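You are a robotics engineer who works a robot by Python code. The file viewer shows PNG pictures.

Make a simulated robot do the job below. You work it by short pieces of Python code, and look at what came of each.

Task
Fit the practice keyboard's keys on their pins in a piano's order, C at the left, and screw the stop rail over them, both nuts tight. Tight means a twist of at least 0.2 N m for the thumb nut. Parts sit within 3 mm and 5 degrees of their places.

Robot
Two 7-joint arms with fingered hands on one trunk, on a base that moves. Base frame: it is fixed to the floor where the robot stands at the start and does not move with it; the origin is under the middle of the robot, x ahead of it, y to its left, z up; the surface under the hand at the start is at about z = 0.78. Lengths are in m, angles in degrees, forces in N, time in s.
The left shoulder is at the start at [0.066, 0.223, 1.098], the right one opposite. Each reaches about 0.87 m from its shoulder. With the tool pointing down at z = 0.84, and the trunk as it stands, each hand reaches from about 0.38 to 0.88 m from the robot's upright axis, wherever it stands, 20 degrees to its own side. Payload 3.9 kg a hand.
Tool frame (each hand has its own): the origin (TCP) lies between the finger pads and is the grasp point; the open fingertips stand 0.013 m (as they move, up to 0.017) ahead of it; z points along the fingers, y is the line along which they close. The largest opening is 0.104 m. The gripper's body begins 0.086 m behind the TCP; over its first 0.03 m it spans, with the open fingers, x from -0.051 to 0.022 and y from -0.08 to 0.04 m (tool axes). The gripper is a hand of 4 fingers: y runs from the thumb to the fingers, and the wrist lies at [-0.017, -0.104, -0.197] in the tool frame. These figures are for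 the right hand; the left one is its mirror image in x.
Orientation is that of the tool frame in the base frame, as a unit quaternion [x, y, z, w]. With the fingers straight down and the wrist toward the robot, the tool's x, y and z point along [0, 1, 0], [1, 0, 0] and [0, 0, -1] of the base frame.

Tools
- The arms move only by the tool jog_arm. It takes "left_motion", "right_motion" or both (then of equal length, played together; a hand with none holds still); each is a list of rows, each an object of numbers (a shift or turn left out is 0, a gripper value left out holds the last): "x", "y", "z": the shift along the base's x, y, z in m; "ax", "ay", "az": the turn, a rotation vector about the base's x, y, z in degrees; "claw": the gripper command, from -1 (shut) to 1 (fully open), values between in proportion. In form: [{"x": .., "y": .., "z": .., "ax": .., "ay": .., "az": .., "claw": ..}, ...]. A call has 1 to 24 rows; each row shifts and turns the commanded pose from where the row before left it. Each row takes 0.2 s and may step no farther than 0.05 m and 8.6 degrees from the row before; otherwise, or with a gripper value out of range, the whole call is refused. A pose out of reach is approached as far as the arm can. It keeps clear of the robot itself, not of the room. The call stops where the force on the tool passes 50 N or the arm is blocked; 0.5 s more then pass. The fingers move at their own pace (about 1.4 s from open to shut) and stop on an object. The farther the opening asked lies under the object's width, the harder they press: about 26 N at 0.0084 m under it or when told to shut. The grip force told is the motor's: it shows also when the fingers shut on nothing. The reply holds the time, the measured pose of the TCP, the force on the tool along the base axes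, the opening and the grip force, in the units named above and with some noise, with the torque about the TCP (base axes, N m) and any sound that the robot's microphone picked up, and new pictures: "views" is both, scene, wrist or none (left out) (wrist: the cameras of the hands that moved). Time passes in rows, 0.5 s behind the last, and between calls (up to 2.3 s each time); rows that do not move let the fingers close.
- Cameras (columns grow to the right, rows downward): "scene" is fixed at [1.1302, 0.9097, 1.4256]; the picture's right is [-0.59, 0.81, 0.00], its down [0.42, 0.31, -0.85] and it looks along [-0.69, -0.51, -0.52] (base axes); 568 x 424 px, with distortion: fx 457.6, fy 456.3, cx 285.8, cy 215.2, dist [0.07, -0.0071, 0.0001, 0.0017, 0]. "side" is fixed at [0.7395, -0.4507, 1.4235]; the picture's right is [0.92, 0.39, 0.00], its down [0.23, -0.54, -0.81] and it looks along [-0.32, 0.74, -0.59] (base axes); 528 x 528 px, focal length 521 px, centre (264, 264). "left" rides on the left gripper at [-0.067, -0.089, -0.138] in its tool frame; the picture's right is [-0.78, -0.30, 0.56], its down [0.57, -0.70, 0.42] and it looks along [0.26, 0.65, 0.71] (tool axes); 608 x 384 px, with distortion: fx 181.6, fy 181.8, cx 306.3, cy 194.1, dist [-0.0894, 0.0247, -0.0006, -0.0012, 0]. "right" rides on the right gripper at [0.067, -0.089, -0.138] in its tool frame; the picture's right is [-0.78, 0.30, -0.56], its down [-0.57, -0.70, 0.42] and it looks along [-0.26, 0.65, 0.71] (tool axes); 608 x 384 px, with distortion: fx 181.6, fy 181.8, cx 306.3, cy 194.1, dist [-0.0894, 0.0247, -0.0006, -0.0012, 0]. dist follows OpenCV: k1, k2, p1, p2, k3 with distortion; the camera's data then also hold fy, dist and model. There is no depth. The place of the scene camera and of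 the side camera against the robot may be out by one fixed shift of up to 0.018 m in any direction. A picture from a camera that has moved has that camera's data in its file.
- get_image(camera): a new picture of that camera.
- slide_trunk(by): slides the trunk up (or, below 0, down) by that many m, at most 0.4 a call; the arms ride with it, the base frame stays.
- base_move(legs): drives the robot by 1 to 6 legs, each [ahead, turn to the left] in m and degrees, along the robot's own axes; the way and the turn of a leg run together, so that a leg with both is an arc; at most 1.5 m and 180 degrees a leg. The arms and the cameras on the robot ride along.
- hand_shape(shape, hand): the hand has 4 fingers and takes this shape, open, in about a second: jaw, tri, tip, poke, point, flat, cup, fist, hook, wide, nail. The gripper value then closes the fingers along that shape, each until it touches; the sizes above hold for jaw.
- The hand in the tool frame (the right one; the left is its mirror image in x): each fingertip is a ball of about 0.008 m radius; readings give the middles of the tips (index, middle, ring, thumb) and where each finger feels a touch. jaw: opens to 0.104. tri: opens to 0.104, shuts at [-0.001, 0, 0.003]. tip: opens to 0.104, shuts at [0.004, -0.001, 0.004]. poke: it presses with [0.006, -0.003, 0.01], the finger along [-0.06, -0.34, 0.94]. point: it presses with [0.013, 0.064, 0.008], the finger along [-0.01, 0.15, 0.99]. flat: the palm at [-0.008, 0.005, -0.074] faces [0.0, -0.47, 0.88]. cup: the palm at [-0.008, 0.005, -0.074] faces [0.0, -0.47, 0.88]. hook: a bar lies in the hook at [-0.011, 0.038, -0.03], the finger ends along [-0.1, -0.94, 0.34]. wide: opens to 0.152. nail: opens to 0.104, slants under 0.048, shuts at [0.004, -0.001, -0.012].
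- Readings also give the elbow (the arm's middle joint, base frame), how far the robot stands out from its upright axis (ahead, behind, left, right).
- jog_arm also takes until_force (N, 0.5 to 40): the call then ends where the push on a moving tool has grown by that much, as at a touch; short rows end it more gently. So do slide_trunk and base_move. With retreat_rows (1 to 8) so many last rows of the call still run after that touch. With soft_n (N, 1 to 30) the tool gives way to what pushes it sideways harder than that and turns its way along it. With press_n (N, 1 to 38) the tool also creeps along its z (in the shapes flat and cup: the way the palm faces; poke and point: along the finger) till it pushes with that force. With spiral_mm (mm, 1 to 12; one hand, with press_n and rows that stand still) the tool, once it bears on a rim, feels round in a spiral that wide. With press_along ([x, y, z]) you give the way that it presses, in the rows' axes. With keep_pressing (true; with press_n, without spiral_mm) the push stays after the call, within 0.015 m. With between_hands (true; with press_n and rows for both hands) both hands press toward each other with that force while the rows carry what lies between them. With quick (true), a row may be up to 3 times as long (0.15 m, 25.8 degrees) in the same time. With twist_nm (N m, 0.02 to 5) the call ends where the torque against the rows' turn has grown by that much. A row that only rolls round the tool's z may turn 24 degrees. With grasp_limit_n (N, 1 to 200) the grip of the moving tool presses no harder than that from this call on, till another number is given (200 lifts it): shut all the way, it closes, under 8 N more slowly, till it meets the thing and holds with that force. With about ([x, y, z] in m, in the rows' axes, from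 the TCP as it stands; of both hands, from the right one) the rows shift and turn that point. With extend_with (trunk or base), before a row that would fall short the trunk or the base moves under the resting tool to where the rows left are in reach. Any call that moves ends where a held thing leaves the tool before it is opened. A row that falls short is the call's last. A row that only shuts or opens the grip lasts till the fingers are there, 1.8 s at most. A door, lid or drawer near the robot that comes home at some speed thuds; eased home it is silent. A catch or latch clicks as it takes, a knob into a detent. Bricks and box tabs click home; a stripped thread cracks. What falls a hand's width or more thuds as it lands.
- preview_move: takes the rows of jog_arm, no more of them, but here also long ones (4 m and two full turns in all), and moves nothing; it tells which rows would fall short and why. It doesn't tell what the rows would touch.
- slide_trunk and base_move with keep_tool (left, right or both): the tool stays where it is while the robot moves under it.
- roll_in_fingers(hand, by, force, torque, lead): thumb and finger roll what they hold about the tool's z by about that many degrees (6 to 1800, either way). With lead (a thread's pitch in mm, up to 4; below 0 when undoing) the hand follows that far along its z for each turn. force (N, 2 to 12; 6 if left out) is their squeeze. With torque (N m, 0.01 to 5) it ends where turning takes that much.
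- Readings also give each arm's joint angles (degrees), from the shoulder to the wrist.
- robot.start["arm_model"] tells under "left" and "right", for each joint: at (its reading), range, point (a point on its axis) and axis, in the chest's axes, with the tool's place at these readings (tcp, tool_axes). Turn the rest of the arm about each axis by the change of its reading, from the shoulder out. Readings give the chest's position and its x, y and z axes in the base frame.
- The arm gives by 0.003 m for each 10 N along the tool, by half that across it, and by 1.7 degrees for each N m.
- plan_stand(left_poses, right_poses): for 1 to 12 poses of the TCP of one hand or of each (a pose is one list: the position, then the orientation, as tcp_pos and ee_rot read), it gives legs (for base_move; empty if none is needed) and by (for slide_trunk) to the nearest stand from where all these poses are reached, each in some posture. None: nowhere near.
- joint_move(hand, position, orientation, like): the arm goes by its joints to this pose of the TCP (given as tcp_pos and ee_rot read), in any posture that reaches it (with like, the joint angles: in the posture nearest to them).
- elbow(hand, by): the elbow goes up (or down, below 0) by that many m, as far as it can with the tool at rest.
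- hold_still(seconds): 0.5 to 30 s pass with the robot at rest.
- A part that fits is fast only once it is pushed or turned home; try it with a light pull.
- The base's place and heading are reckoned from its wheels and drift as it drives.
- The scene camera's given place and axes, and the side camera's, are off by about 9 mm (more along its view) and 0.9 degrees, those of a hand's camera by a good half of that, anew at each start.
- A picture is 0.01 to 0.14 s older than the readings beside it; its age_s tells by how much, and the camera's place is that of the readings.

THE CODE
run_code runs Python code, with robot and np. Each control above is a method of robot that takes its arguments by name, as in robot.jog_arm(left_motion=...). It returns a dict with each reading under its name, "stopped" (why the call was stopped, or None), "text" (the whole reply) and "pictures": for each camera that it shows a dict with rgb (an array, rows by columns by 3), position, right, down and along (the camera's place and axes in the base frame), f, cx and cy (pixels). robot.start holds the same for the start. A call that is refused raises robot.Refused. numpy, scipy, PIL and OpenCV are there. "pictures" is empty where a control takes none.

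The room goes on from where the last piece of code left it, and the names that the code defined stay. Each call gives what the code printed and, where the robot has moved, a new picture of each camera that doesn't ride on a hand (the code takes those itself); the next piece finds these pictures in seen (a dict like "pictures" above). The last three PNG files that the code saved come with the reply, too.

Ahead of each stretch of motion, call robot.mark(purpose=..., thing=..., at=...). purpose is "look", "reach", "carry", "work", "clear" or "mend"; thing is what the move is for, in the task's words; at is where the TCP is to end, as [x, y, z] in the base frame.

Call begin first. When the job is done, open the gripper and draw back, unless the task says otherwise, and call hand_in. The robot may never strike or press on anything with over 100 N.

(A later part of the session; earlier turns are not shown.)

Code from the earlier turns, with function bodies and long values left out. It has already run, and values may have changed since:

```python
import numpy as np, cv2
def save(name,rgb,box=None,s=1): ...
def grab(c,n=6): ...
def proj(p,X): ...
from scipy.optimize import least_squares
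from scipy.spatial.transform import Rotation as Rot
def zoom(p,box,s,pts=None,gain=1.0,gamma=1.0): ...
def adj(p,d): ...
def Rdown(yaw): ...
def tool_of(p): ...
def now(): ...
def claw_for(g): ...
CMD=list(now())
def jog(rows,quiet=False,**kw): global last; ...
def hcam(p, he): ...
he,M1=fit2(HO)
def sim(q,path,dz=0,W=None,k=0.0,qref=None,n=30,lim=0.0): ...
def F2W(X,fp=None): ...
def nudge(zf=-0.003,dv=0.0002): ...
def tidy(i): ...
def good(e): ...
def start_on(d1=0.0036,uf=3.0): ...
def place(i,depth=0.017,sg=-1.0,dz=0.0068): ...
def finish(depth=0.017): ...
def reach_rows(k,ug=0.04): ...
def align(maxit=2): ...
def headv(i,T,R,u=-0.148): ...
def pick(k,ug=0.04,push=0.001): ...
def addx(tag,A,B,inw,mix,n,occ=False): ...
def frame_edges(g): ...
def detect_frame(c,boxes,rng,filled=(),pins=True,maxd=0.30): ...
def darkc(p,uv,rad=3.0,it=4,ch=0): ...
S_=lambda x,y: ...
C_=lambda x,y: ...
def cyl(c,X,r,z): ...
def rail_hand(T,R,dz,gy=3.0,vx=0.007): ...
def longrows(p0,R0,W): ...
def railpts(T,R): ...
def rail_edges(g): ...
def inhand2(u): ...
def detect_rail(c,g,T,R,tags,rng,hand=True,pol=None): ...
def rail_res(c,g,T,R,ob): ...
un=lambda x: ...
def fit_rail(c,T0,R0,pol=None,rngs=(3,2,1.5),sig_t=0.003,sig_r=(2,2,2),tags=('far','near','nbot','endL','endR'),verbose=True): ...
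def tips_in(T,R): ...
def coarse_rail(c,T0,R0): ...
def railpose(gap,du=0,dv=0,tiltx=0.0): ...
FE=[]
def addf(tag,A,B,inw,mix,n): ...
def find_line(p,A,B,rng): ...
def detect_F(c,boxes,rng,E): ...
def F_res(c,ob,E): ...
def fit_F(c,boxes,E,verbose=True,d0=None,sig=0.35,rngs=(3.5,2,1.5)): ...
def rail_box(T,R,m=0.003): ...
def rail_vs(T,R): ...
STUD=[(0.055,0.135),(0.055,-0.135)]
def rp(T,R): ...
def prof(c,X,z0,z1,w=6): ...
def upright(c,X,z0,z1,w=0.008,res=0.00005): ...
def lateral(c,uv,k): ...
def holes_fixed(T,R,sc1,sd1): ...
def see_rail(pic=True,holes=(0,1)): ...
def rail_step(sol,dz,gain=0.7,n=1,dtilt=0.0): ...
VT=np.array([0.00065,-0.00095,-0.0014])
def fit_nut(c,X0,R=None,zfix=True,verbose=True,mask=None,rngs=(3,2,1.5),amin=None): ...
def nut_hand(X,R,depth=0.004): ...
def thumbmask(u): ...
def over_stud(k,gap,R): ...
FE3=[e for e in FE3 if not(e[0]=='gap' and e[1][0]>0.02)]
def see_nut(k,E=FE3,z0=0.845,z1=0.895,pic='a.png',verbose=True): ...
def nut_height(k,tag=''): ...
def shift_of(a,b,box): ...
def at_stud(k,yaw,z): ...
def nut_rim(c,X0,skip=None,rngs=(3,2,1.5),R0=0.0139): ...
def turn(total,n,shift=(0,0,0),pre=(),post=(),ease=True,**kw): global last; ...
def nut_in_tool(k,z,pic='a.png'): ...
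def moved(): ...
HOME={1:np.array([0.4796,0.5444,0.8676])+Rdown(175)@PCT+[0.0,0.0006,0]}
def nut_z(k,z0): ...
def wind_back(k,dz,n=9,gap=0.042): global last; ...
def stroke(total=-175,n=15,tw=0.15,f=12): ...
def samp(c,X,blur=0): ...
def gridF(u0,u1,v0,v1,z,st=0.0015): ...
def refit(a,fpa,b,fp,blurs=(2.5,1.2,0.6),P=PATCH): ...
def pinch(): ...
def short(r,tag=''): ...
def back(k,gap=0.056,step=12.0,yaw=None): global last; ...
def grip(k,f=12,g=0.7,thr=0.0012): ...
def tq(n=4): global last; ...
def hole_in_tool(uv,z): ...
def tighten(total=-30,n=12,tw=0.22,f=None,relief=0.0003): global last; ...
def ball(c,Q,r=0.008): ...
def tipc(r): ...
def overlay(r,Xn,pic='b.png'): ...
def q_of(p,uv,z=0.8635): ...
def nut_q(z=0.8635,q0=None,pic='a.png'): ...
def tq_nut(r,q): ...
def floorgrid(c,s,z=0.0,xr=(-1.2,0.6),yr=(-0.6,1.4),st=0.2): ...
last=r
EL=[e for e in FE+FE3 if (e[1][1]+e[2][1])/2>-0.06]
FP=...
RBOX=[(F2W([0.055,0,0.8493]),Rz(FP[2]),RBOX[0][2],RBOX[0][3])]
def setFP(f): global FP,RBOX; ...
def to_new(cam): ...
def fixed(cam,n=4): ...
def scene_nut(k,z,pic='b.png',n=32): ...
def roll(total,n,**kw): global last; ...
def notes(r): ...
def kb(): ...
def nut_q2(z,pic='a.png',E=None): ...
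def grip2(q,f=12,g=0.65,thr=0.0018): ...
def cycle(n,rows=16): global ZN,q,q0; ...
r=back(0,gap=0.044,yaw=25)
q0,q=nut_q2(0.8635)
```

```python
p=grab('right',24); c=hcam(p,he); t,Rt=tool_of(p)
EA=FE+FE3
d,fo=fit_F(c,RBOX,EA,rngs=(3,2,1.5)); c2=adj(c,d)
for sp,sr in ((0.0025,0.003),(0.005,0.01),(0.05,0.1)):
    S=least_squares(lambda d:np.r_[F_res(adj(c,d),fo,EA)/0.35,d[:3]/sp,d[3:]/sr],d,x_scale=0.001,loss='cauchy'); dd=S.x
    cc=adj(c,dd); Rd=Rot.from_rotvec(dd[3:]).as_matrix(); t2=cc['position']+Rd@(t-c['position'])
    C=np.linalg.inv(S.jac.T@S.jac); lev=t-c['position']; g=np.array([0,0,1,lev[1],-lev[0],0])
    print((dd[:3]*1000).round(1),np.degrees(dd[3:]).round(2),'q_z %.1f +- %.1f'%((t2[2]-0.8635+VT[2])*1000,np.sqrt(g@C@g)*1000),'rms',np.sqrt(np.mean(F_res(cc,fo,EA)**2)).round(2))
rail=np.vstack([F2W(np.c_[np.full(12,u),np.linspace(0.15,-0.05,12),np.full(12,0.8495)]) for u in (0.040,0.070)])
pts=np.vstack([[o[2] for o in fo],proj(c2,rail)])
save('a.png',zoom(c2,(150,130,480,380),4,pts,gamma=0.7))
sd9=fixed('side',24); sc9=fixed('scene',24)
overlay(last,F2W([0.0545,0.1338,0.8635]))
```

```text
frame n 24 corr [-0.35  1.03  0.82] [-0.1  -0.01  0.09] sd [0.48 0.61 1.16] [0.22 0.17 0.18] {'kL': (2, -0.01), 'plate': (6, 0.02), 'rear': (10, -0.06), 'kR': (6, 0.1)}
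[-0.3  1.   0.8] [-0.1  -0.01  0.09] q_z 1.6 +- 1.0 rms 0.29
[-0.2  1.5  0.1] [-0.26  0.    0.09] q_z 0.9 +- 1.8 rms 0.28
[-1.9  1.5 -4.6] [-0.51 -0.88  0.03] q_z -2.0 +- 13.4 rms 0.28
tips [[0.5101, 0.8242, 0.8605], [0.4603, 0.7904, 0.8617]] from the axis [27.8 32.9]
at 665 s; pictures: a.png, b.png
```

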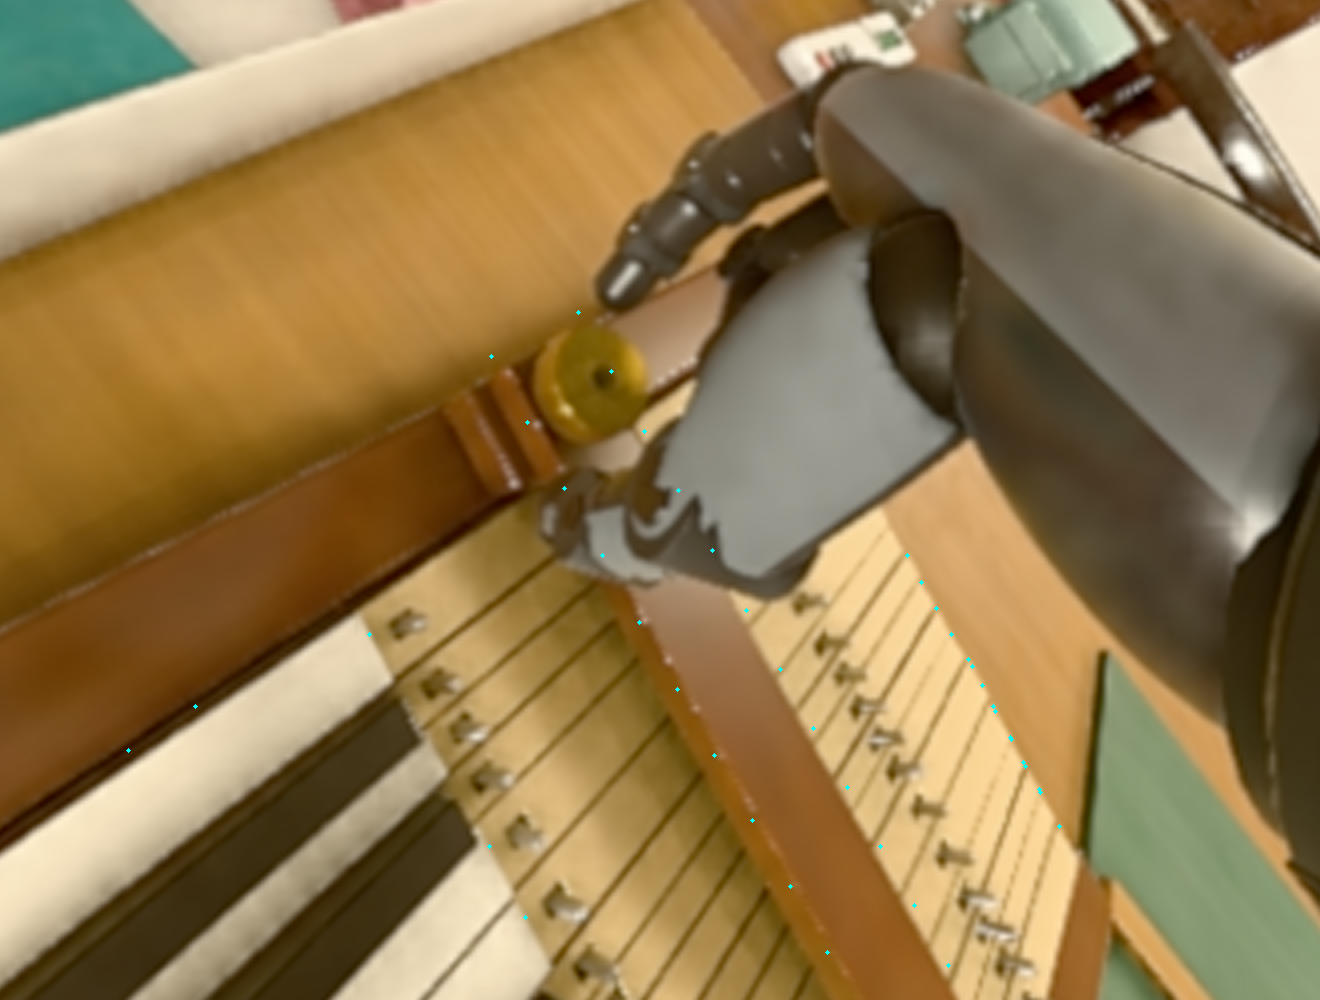

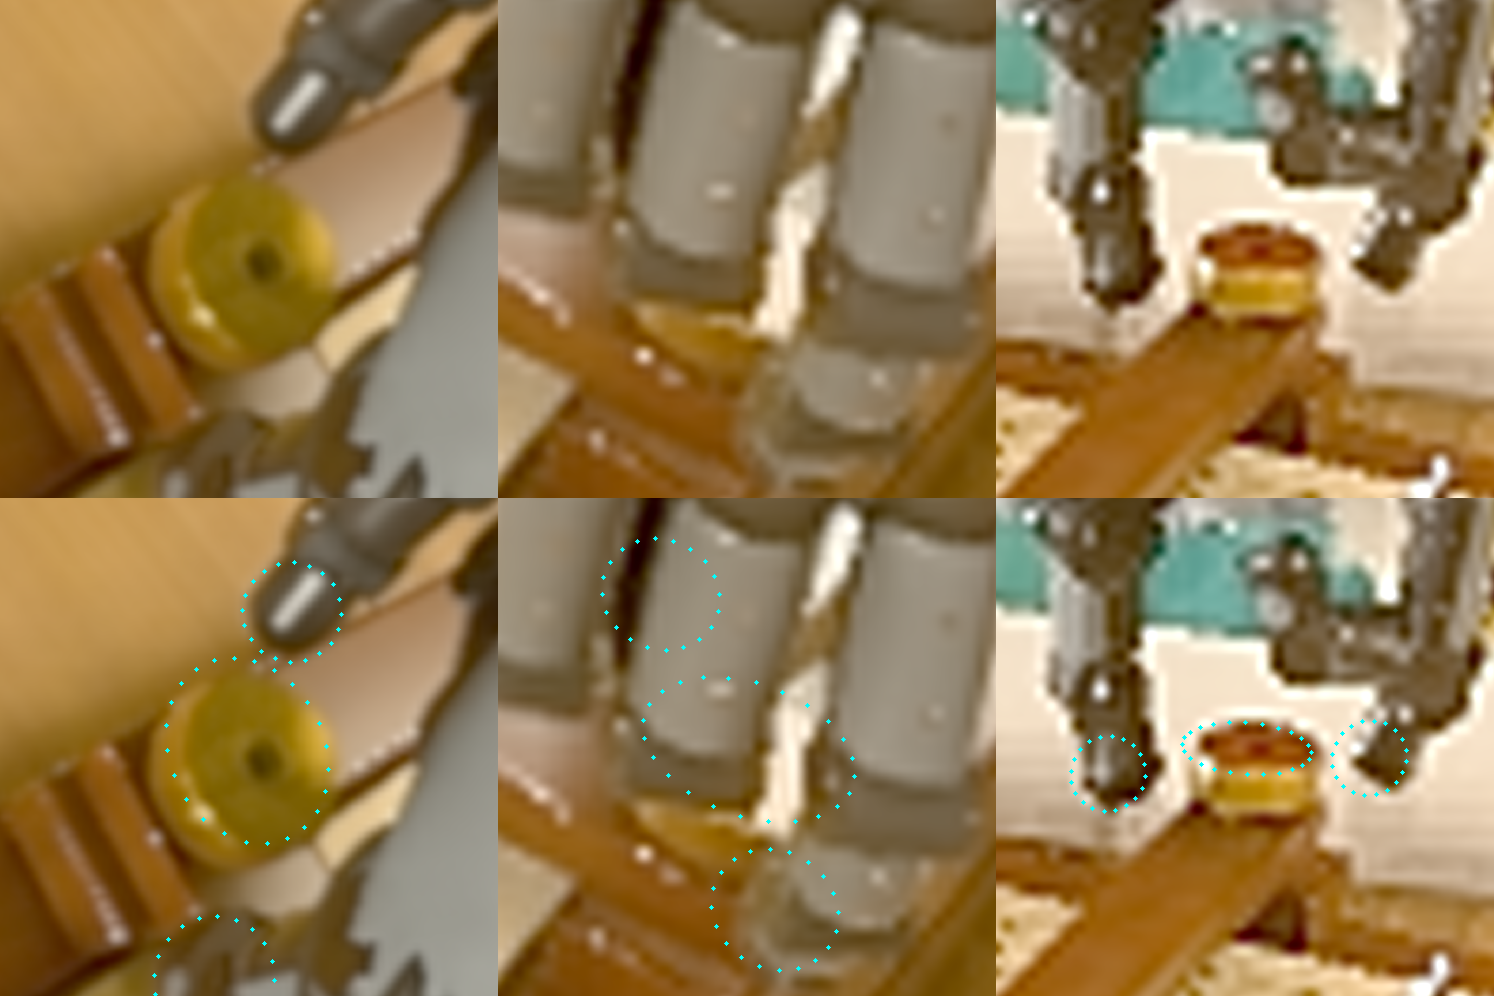

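```python
QW=np.array([0.0041,-0.0015,-0.0011]); qn=np.array([0.0049,0.0008,0.0012])
d=now()[1]@(qn-QW)*0.75; print(d)
r=jog([dict(x=float(d[0]/2),y=float(d[1]/2),z=float(d[2]/2),claw=claw_for(0.035)),dict(x=float(d[0]/2),y=float(d[1]/2),z=float(d[2]/2))],quiet=True); short(r,'seat'); print(r['right_fingertips'])
def nut_q3(z=0.8635,pic='a.png',d0=None):
    """frame fit from several starts, then the nut's rim and hole"""
    global D0
    p=grab('right',16); c=hcam(p,he); t,Rt=tool_of(p); best=None
    for dx,dy in ((0,0),(-0.002,0.002),(0,0.003),(0.002,0.002),(-0.002,0),(0,-0.002),(-0.002,0.004)):
        try: d,fo=fit_F(c,RBOX,EL,verbose=False,d0=np.array([dx,dy,-0.001,0,0,0]),rngs=(2.5,2,1.5))
        except Exception: continue
        sc_=(np.abs(F_res(adj(c,d),fo,EL))<0.5).sum()
        if best is None or sc_>best[0]: best=(sc_,d)
    d=best[1]; c2=adj(c,d); Rd=Rot.from_rotvec(d[3:]).as_matrix(); t2=c2['position']+Rd@(t-c['position']); R2=Rd@Rt
    X0=F2W([0.0545,0.1342,z]); b2=None
    for dx in (-0.002,0,0.002):
        for dy in (-0.002,0,0.002):
            try: X,pts,res=nut_rim(c2,X0+[dx,dy,0],lambda u:u[1]>238 or (u[0]>312 and u[1]>228))
            except Exception: continue
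            n=int((np.abs(res)<0.4).sum())
            if b2 is None or n>b2[0]: b2=(n,X,pts)
    n,X,pts=b2; q0=R2.T@(X0-t2)+VT; q=R2.T@(X-t2)+VT
    print('  nut in tool: frame',(q0*1000).round(1),'rim',(q*1000).round(1),'n',n,'px',proj(c2,X).round(1),'| inliers',best[0],'corr',(d[:3]*1000).round(1),np.degrees(d[3:]).round(1))
    box=(265,190,335,260)
    save(pic,np.hstack([zoom(c2,box,8,pts if len(pts) else None,gamma=0.7),zoom(c2,box,8,np.vstack([cyl(c2,X0,0.0139,z),cyl(c2,X0,0.003,z)[::3]]),gamma=0.7)])); return q0,q
q0,q=nut_q3()
def sideview(pic='b.png'):
    a=fixed('side',24); u=proj(a,F2W([0.055,0.135,0.86])).ravel(); save(pic,zoom(a,(u[0]-22,u[1]-20,u[0]+22,u[1]+12),20,gamma=0.8))
sideview()
```

```text
[ 0.00130569  0.00125782 -0.00173905]
seat t 665.6 pinch [0.4853 0.8072 0.8645] yaw 25.0 tilt [-0.5  0.1] F [0.7, 1.0, 0.3] T [0.02, 0.04, -0.03] gap 0.0357 grip 0.2 stop None J [27, 93, -21, 109, 59, -90, 84] elb 1.0067 []
[[0.0097, 0.0206, 0.0023], [-0.0105, -0.0032, -0.0465], [-0.03, -0.0063, -0.0541], [-0.0003, -0.0231, 0.0018]]
  nut in tool: frame [ 4.4 -1.1 -0.1] rim [ 4.7 -0.3 -0.1] n 11 px [301.3 225.3] | inliers 47 corr [-1.7  2.5 -0.1] [ 0.4 -0.3  0.4]
at 666 s; pictures: scene, side, a.png, b.png
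```

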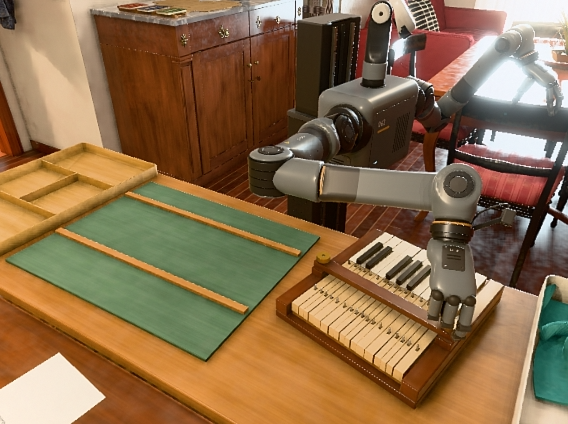

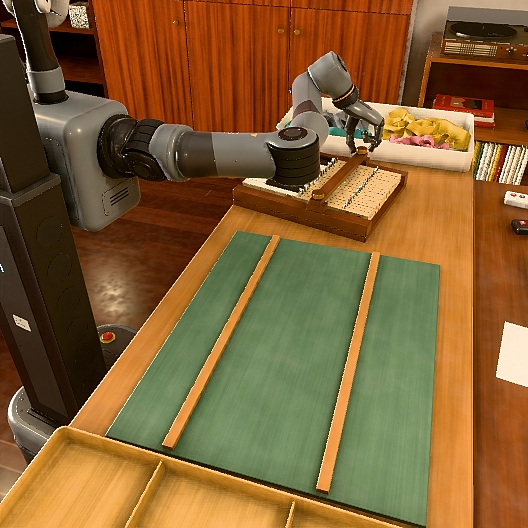

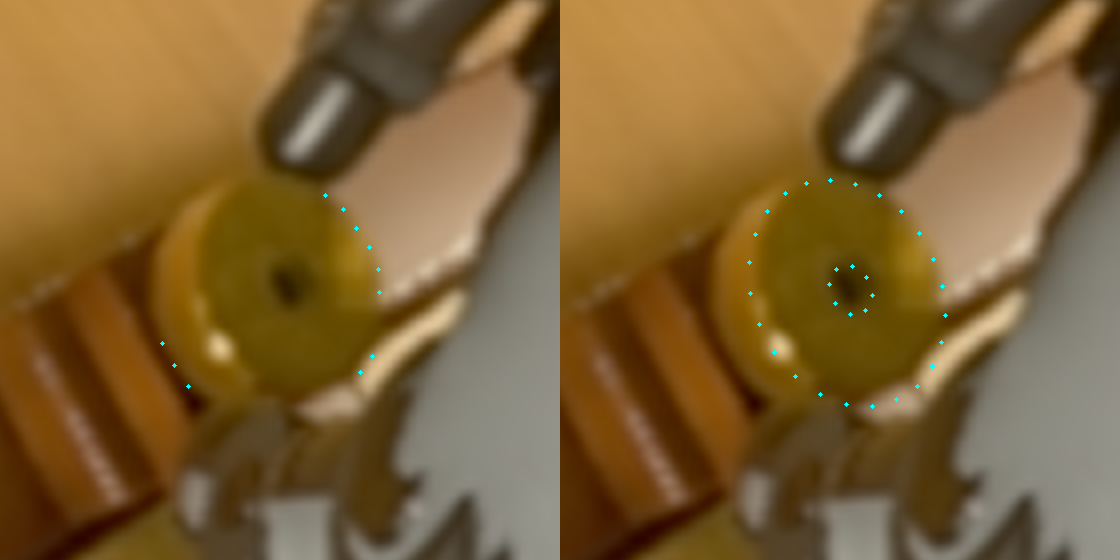

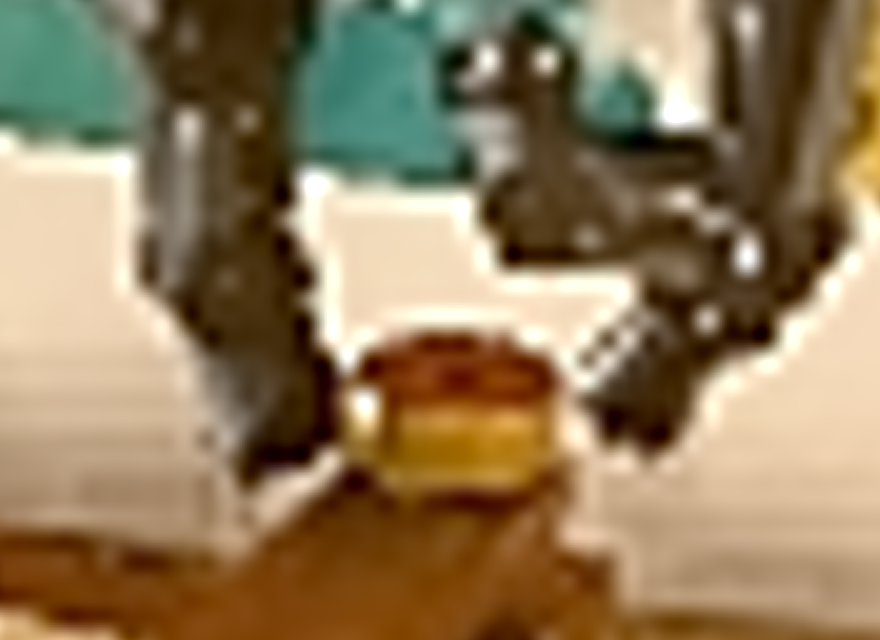

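```python
robot.mark(purpose='work',thing='left thumb nut',at=[0.4875,0.805,0.864])
PCT=np.array([0.0041,-0.0012,0.0])
d=now()[1]@np.array([0.0003,0.0006,0.0009])
r=jog([dict(x=float(d[0]),y=float(d[1]),z=float(d[2])),dict(claw=-1)],quiet=True,grasp_limit_n=13); short(r,'grip'); notes(r); print(r['right_fingertips'])
q0,q=nut_q3(); T,Ft=tq_nut(r,q)
def tighten(total,n,tw,f=None,shift=None):
    global last
    R=now()[1]; rows=[dict(az=float(total/n)) for i in range(n)]
    if shift is not None:
        d=R@np.array(shift)
        for w in rows: w.update(x=float(d[0]/n),y=float(d[1]/n),z=float(d[2]/n))
    kw={}
    if f: rows=[dict(claw=-1)]+rows; kw=dict(grasp_limit_n=f)
    r=robot.jog_arm(right_motion=rows,about=[float(x) for x in R@PCT],twist_nm=tw,**kw); last=r; CMD[:]=list(now()); short(r,'tighten'); notes(r)
    print('   tips',r['right_fingertips'][0],r['right_fingertips'][3]); return r
if abs(q[0]-0.0041)<0.002 and r['right_touch'][0][2]<0.006 and np.linalg.norm(r['right_ft_force'])<5:
    r=tighten(-12,4,0.4); q0,q=nut_q3(); T,Ft=tq_nut(r,q)
sideview()
```

```text
grip t 667.2 pinch [0.4857 0.8086 0.8635] yaw 25.0 tilt [-0.6  0.1] F [-1.0, 1.1, -0.4] T [0.0, -0.01, 0.01] gap 0.0209 grip 10.7 stop None J [27, 93, -21, 109, 59, -90, 84] elb 1.0065 ['right_touch: [[0.0066, 0.0119, 0.0035], -, -, [0.0008, -0.0151, 0.003]]']
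[[0.008, 0.0157, 0.0039], [-0.0113, -0.0037, -0.0515], [-0.0299, -0.0067, -0.0601], [-0.0009, -0.0197, 0.0023]]
  nut in tool: frame [ 3.4 -1.8 -1.5] rim [ 4.3 -1.2 -1.5] n 6 px [302.2 225.9] | inliers 53 corr [-2.1  2.1 -0.6] [ 0.6 -0.4  0.5]
  twist on the nut 0.010 force in tool [ 1.4 -0.4  0.4]
tighten t 668.5 pinch [0.4863 0.8076 0.8641] yaw 13.0 tilt [-0.6  0.3] F [-0.3, -0.7, 0.4] T [0.02, 0.0, 0.07] gap 0.0201 grip 13.4 stop None J [33, 87, -25, 106, 55, -100, 93] elb 0.9909 ['right_touch: [[0.0079, 0.0102, 0.0036], -, -, [0.0012, -0.0153, 0.0027]]']
   tips [0.0085, 0.0155, 0.0041] [-0.0025, -0.0203, 0.0026]
  nut in tool: frame [ 5.  -2.9 -3.2] rim [ 6.6 -4.  -3.2] n 6 px [300.3 226.5] | inliers 61 corr [-1.6  3.8 -3.3] [-0.  -0.5  0.3]
  twist on the nut 0.065 force in tool [-0.6 -0.5 -0.4]
at 669 s; pictures: scene, side, a.png, b.png
```

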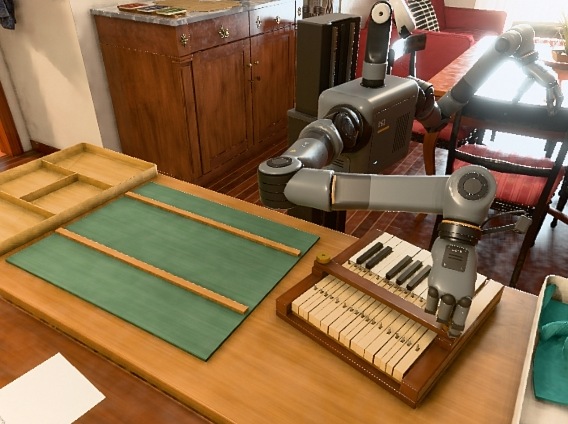

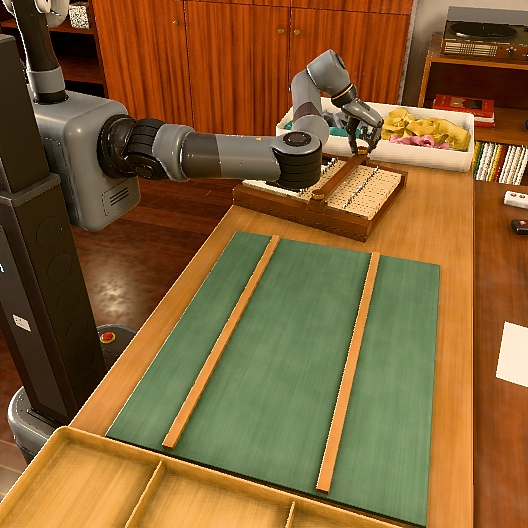

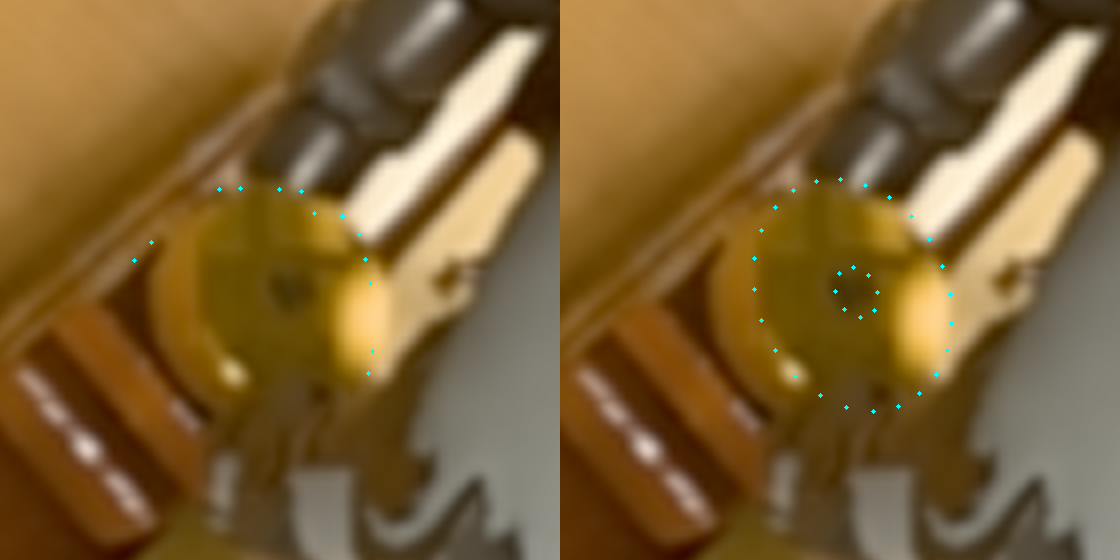

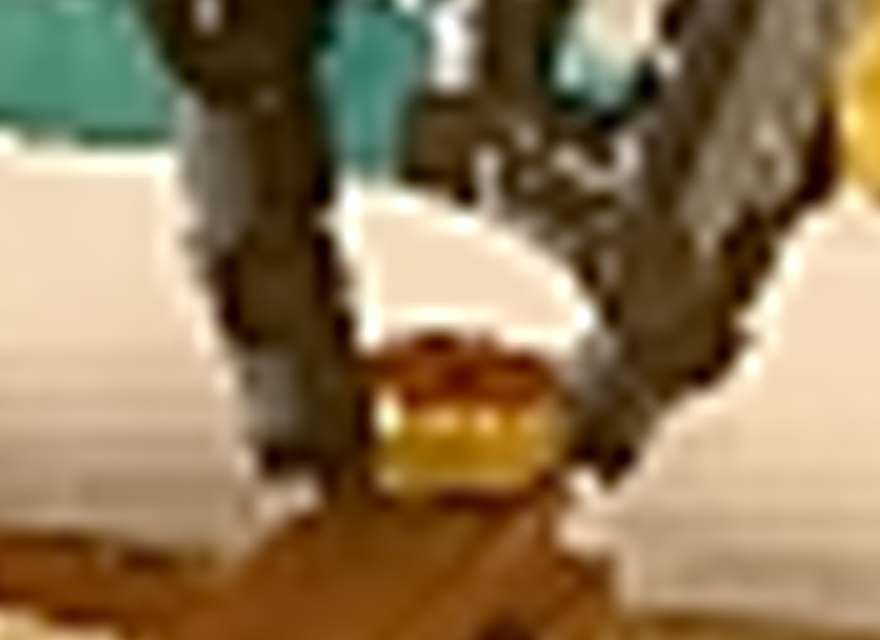

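```python
HS=[]
def look(r,pic='a.png'):
    p=grab('right',12); HS.append(p); T,Ft=tq_nut(r,np.array([0.0043,-0.002,0]))
    a=fixed('side',24); u=proj(a,F2W([0.055,0.135,0.86])).ravel()
    im=np.vstack([np.hstack([zoom(x,(275,200,327,252),10,[(301.3,226.6)],gamma=0.7) for x in HS[-2:]]+([np.zeros((520,520,3),np.uint8)] if len(HS)<2 else [])),zoom(a,(u[0]-26,u[1]-12,u[0]+26,u[1]+10),20,gamma=0.8)[:,:1040]])
    save(pic,im); return T,Ft
HS.append(grab('right',12))
r=tighten(-12,4,0.35,f=20); T,Ft=look(r)
```

```text
tighten t 669.8 pinch [0.4873 0.8084 0.8635] yaw 1.3 tilt [-0.6  0.1] F [-1.3, -3.3, 0.0] T [0.0, -0.09, 0.15] gap 0.0192 grip 19.6 stop None J [38, 82, -28, 103, 53, -110, 101] elb 0.978 ['right_touch: [[0.0071, 0.011, 0.0042], -, -, [0.0, -0.014, 0.0023]]']
   tips [0.0085, 0.0155, 0.0041] [-0.0036, -0.0196, 0.0019]
  twist on the nut 0.138 force in tool [-3.3 -1.4  0. ]
at 670 s; pictures: scene, side, a.png
```

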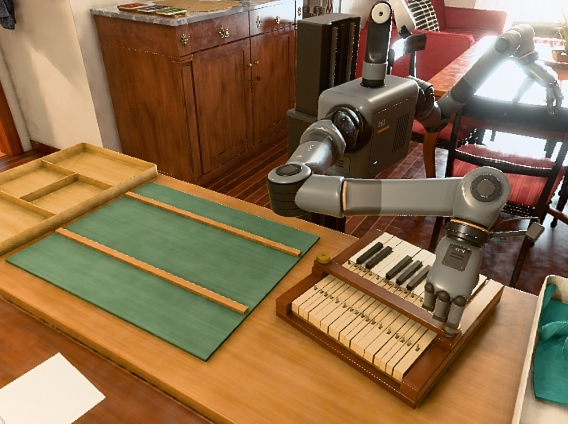

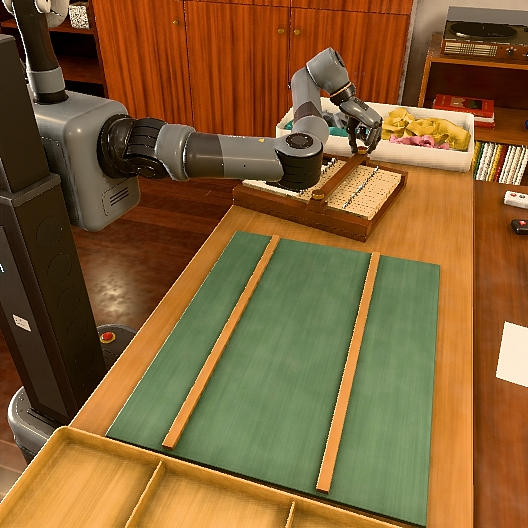

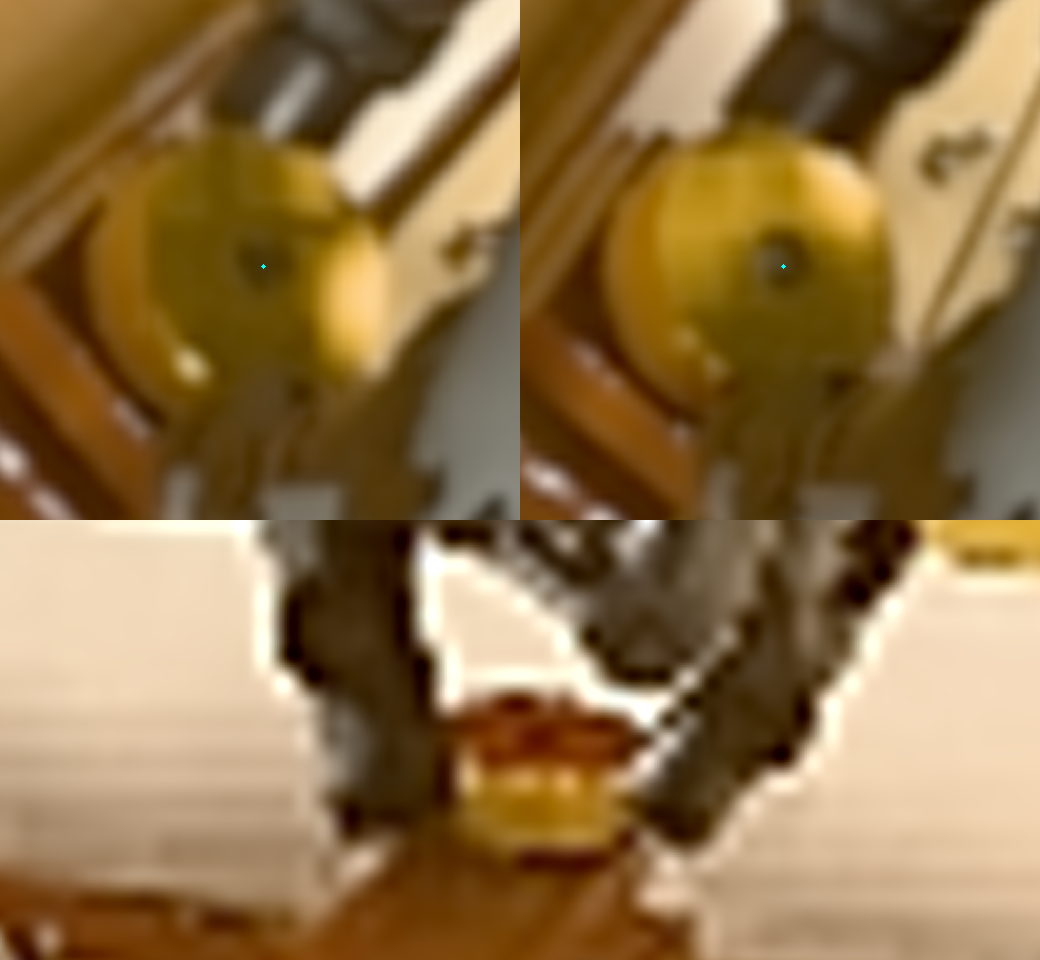

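```python
r=tighten(-12,4,0.25); T,Ft=look(r)
```

```text
tighten t 671.0 pinch [0.4848 0.809  0.8642] yaw -10.5 tilt [-0.3 -0.1] F [0.6, -1.3, -0.6] T [0.0, -0.03, 0.19] gap 0.0186 grip 20.0 stop None J [48, 82, -39, 99, 57, -115, 113] elb 0.986 ['right_touch: [[0.0068, 0.011, 0.0042], -, -, [0.0012, -0.0143, 0.0025]]']
   tips [0.0085, 0.0155, 0.0041] [-0.0024, -0.0185, 0.002]
  twist on the nut 0.191 force in tool [-1.2  0.8  0.6]
at 671 s; pictures: scene, side, a.png
```

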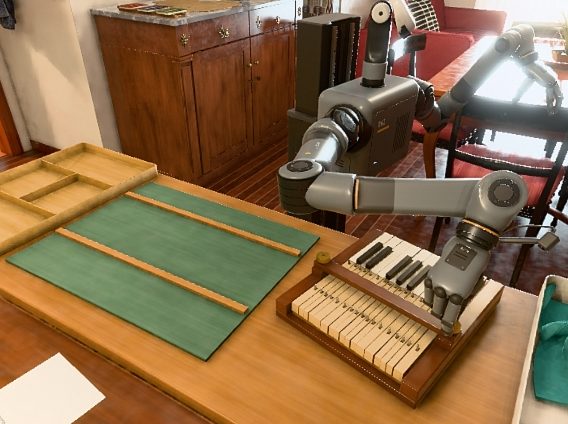

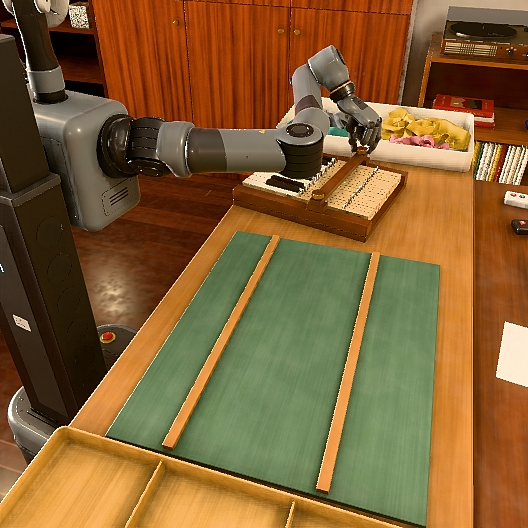

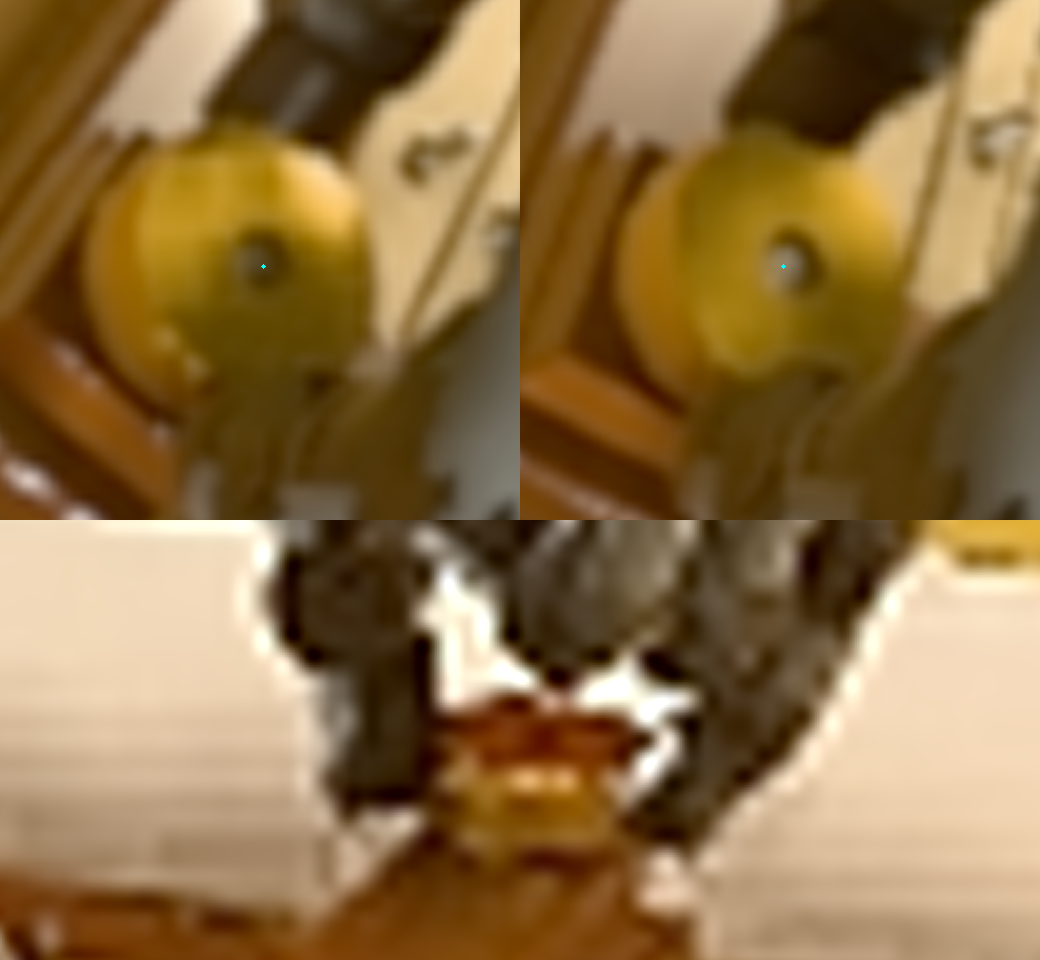

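```python
print(robot.preview_move(right_motion=[dict(az=-3.0)]*10)['text'][:120])
r=tighten(-12,5,0.2,f=24); T,Ft=look(r)
```

```text
every row is in reach
right fingertips at the last pose, as now bent (base frame): [[0.503, 0.801, 0.861], [0.478, 0.799
tighten t 672.5 pinch [0.4863 0.8078 0.863 ] yaw -22.4 tilt [-0.3  0.2] F [-2.1, -1.9, 0.4] T [0.02, -0.03, 0.28] gap 0.0186 grip 23.7 stop None J [64, 84, -58, 95, 67, -115, 126] elb 1.0245 ['right_touch: [[0.0054, 0.011, 0.0048], -, -, [-0.0005, -0.0149, 0.0026]]']
   tips [0.0085, 0.0155, 0.0041] [-0.0015, -0.0197, 0.0021]
  twist on the nut 0.270 force in tool [-2.6 -1.2 -0.4]
at 672 s; pictures: scene, side, a.png
```

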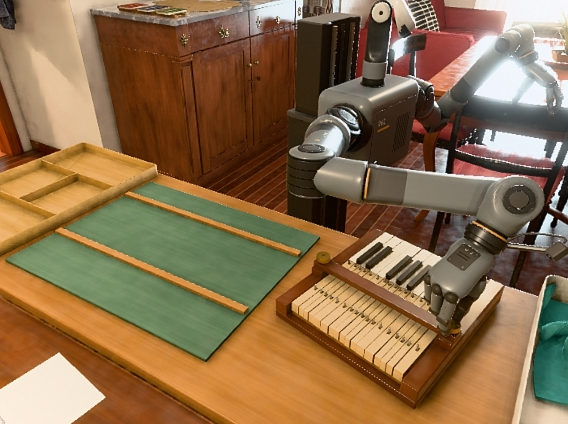

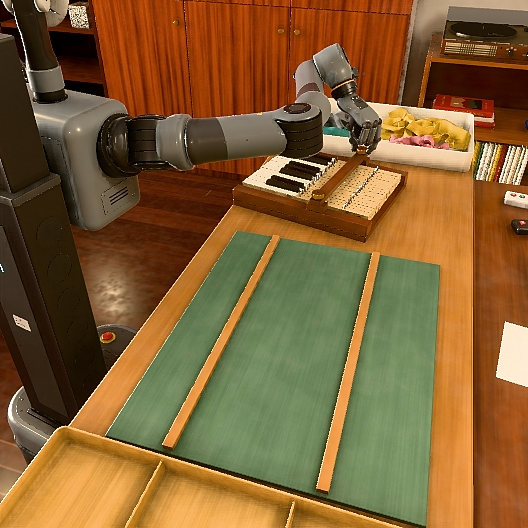

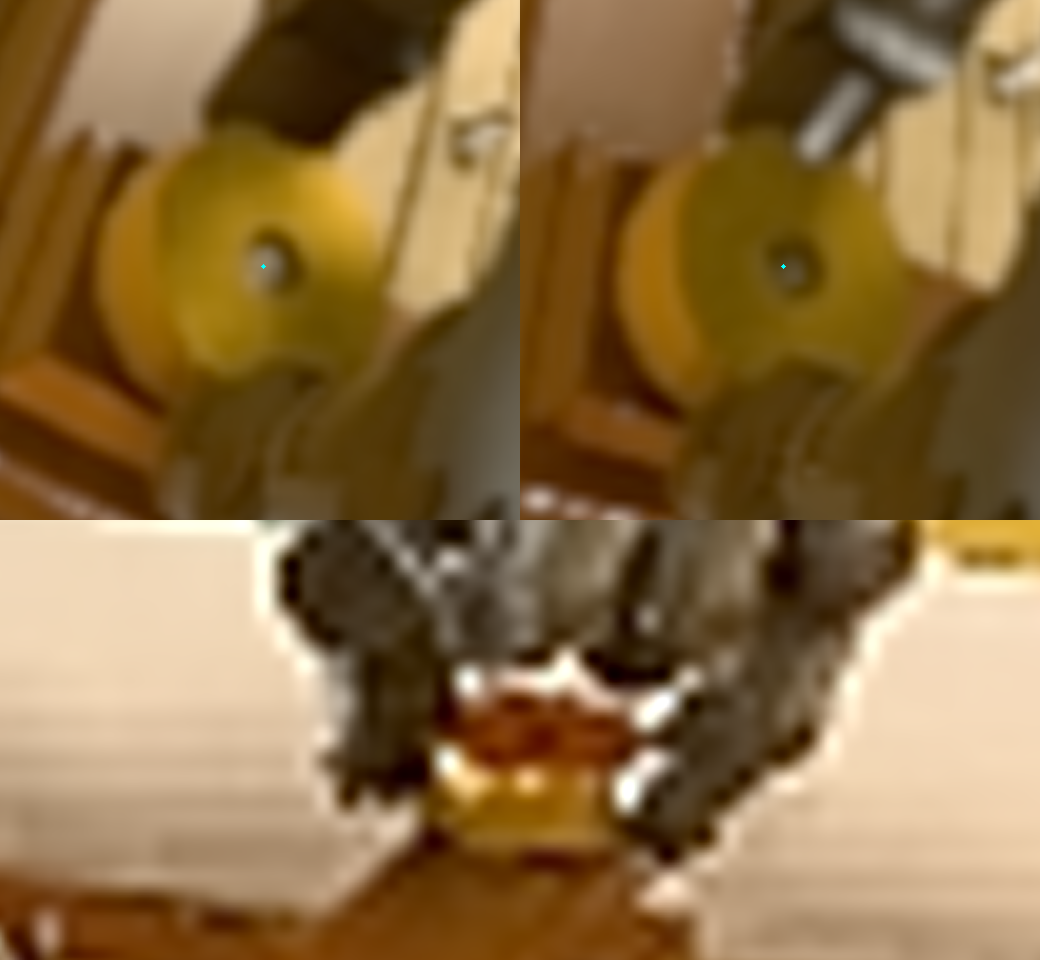

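```python
r=tighten(-10,4,0.14); T,Ft=look(r)
```

```text
tighten t 673.5 pinch [0.4848 0.8045 0.8638] yaw -32.8 tilt [-0.8  0.2] F [-4.5, -8.8, 0.3] T [-0.01, 0.01, 0.19] gap 0.0183 grip 23.7 stop None J [78, 84, -76, 90, 77, -115, 136] elb 1.0487 ['right_touch: [[0.0082, 0.0093, 0.0041], -, -, [0.0022, -0.0139, 0.003]]']
   tips [0.0084, 0.0144, 0.0042] [-0.001, -0.0191, 0.0025]
  twist on the nut 0.175 force in tool [-9.8  1.  -0.2]
at 674 s; pictures: scene, side, a.png
```

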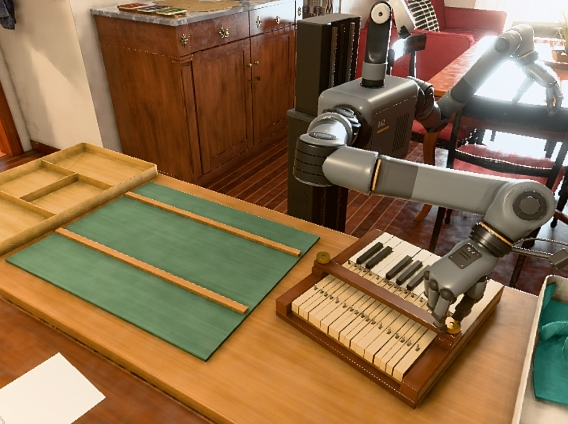

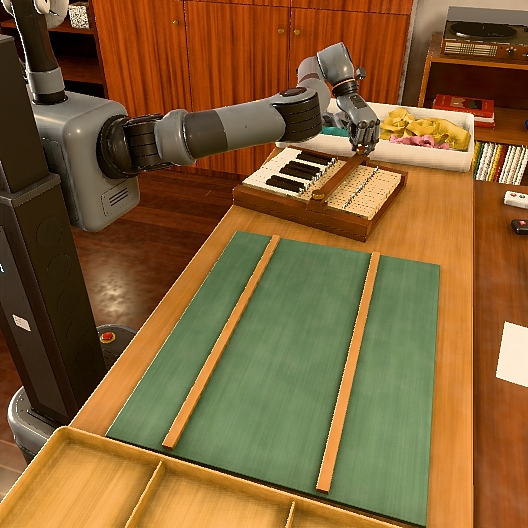

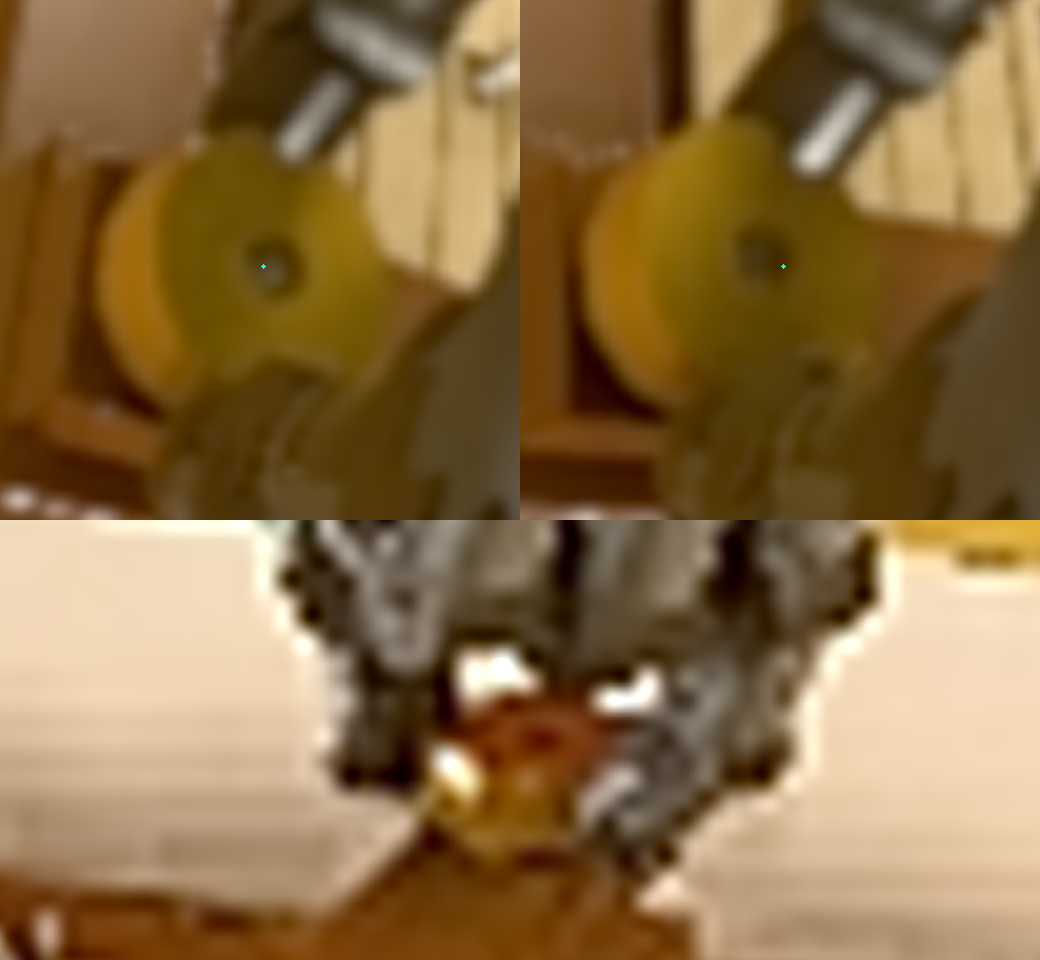

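```python
robot.mark(purpose='clear',thing='left thumb nut',at=[0.485,0.806,0.864])
r=jog([dict(claw=claw_for(0.052))],quiet=True); short(r,'open'); notes(r); kb(); CMD[:]=list(now())
XR=F2W([*STUD[1],0.8645]); print(XR)
cp=np.array(r['chest position']); CA=np.array(r['chest axes']).T
for ys in ([175,160,145,130],[130,115,100,85],[100,85,70,55],[20,5,-10,-25]):
    Wl=[(CMD[0]+[0,0,0.035],Rdown(-25)),(XR+[0.01,0.12,0.05],Rdown((ys[0]-25)/2)),(XR+[0,0,0.03],Rdown(ys[0]))]+[(XR,Rdown(y)) for y in ys]
    print(ys,robot.preview_move(right_motion=longrows(CMD[0],CMD[1],Wl))['text'].split('\n')[0][:150])
    for q_ in sim(r['right_joint angles'],Wl)[3:]: print('    ',q_)
```

```text
open t 675.9 pinch [0.485  0.8036 0.862 ] yaw -32.7 tilt [-0.9  0.2] F [0.5, 0.6, -0.6] T [0.01, -0.01, -0.03] gap 0.052 grip 0.0 stop None J [78, 84, -76, 91, 77, -116, 136] elb 1.0484 []
  keyboard moved [0.28 0.13] mm -0.16 deg; fit 5.0
[0.45653633 0.54429002 0.8645    ]
[175, 160, 145, 130] right hand would fall short: row 7 (row 7: joint 2 at its end (1 is at the shoulder); short by 0.001 m and 8.0 degrees; another posture of the arm rea
     [ 105.  137. -100.  109.  138. -102.  -93.]
     [103. 142. -99. 112. 138. -94. -82.]
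     [101. 148. -97. 116. 136. -87. -71.]
     [ 99. 153. -95. 122. 133. -78. -59.]
[130, 115, 100, 85] right hand would fall short: row 3, 4, 5, 6, 7 (row 3: joint 2 at its end (1 is at the shoulder); short by 0.092 m and 58.0 degrees; another posture o
     [104. 154. -97. 122. 130. -81. -57.]
     [100. 159. -95. 128. 126. -72. -44.]
     [ 96. 163. -93. 134. 120. -64. -29.]
     [ 90. 167. -91. 141. 113. -55. -11.]
[100, 85, 70, 55] right hand would fall short: row 3, 4, 5, 6, 7 (row 3: joint 2 at its end (1 is at the shoulder); short by 0.089 m and 45.0 degrees; another posture o
     [ 99. 164. -95. 135. 118. -66. -27.]
     [ 94. 167. -93. 141. 110. -58. -10.]
     [ 87. 170. -91. 147. 100. -52.  11.]
     [ 81. 170. -90. 152.  88. -50.  34.]
[20, 5, -10, -25] right hand would fall short: row 3, 4, 5, 6, 7 (row 3: joint 2, 4 at its end (1 is at the shoulder); short by 0.061 m and 12.0 degrees; another postur
     [ 80. 162. -89. 156.  69. -70.  83.]
     [ 78. 156. -86. 155.  70. -81. 101.]
     [ 78. 148. -83. 153.  75. -92. 117.]
     [  78.  141.  -81.  149.   82. -102.  132.]
at 676 s; pictures: scene, side
```

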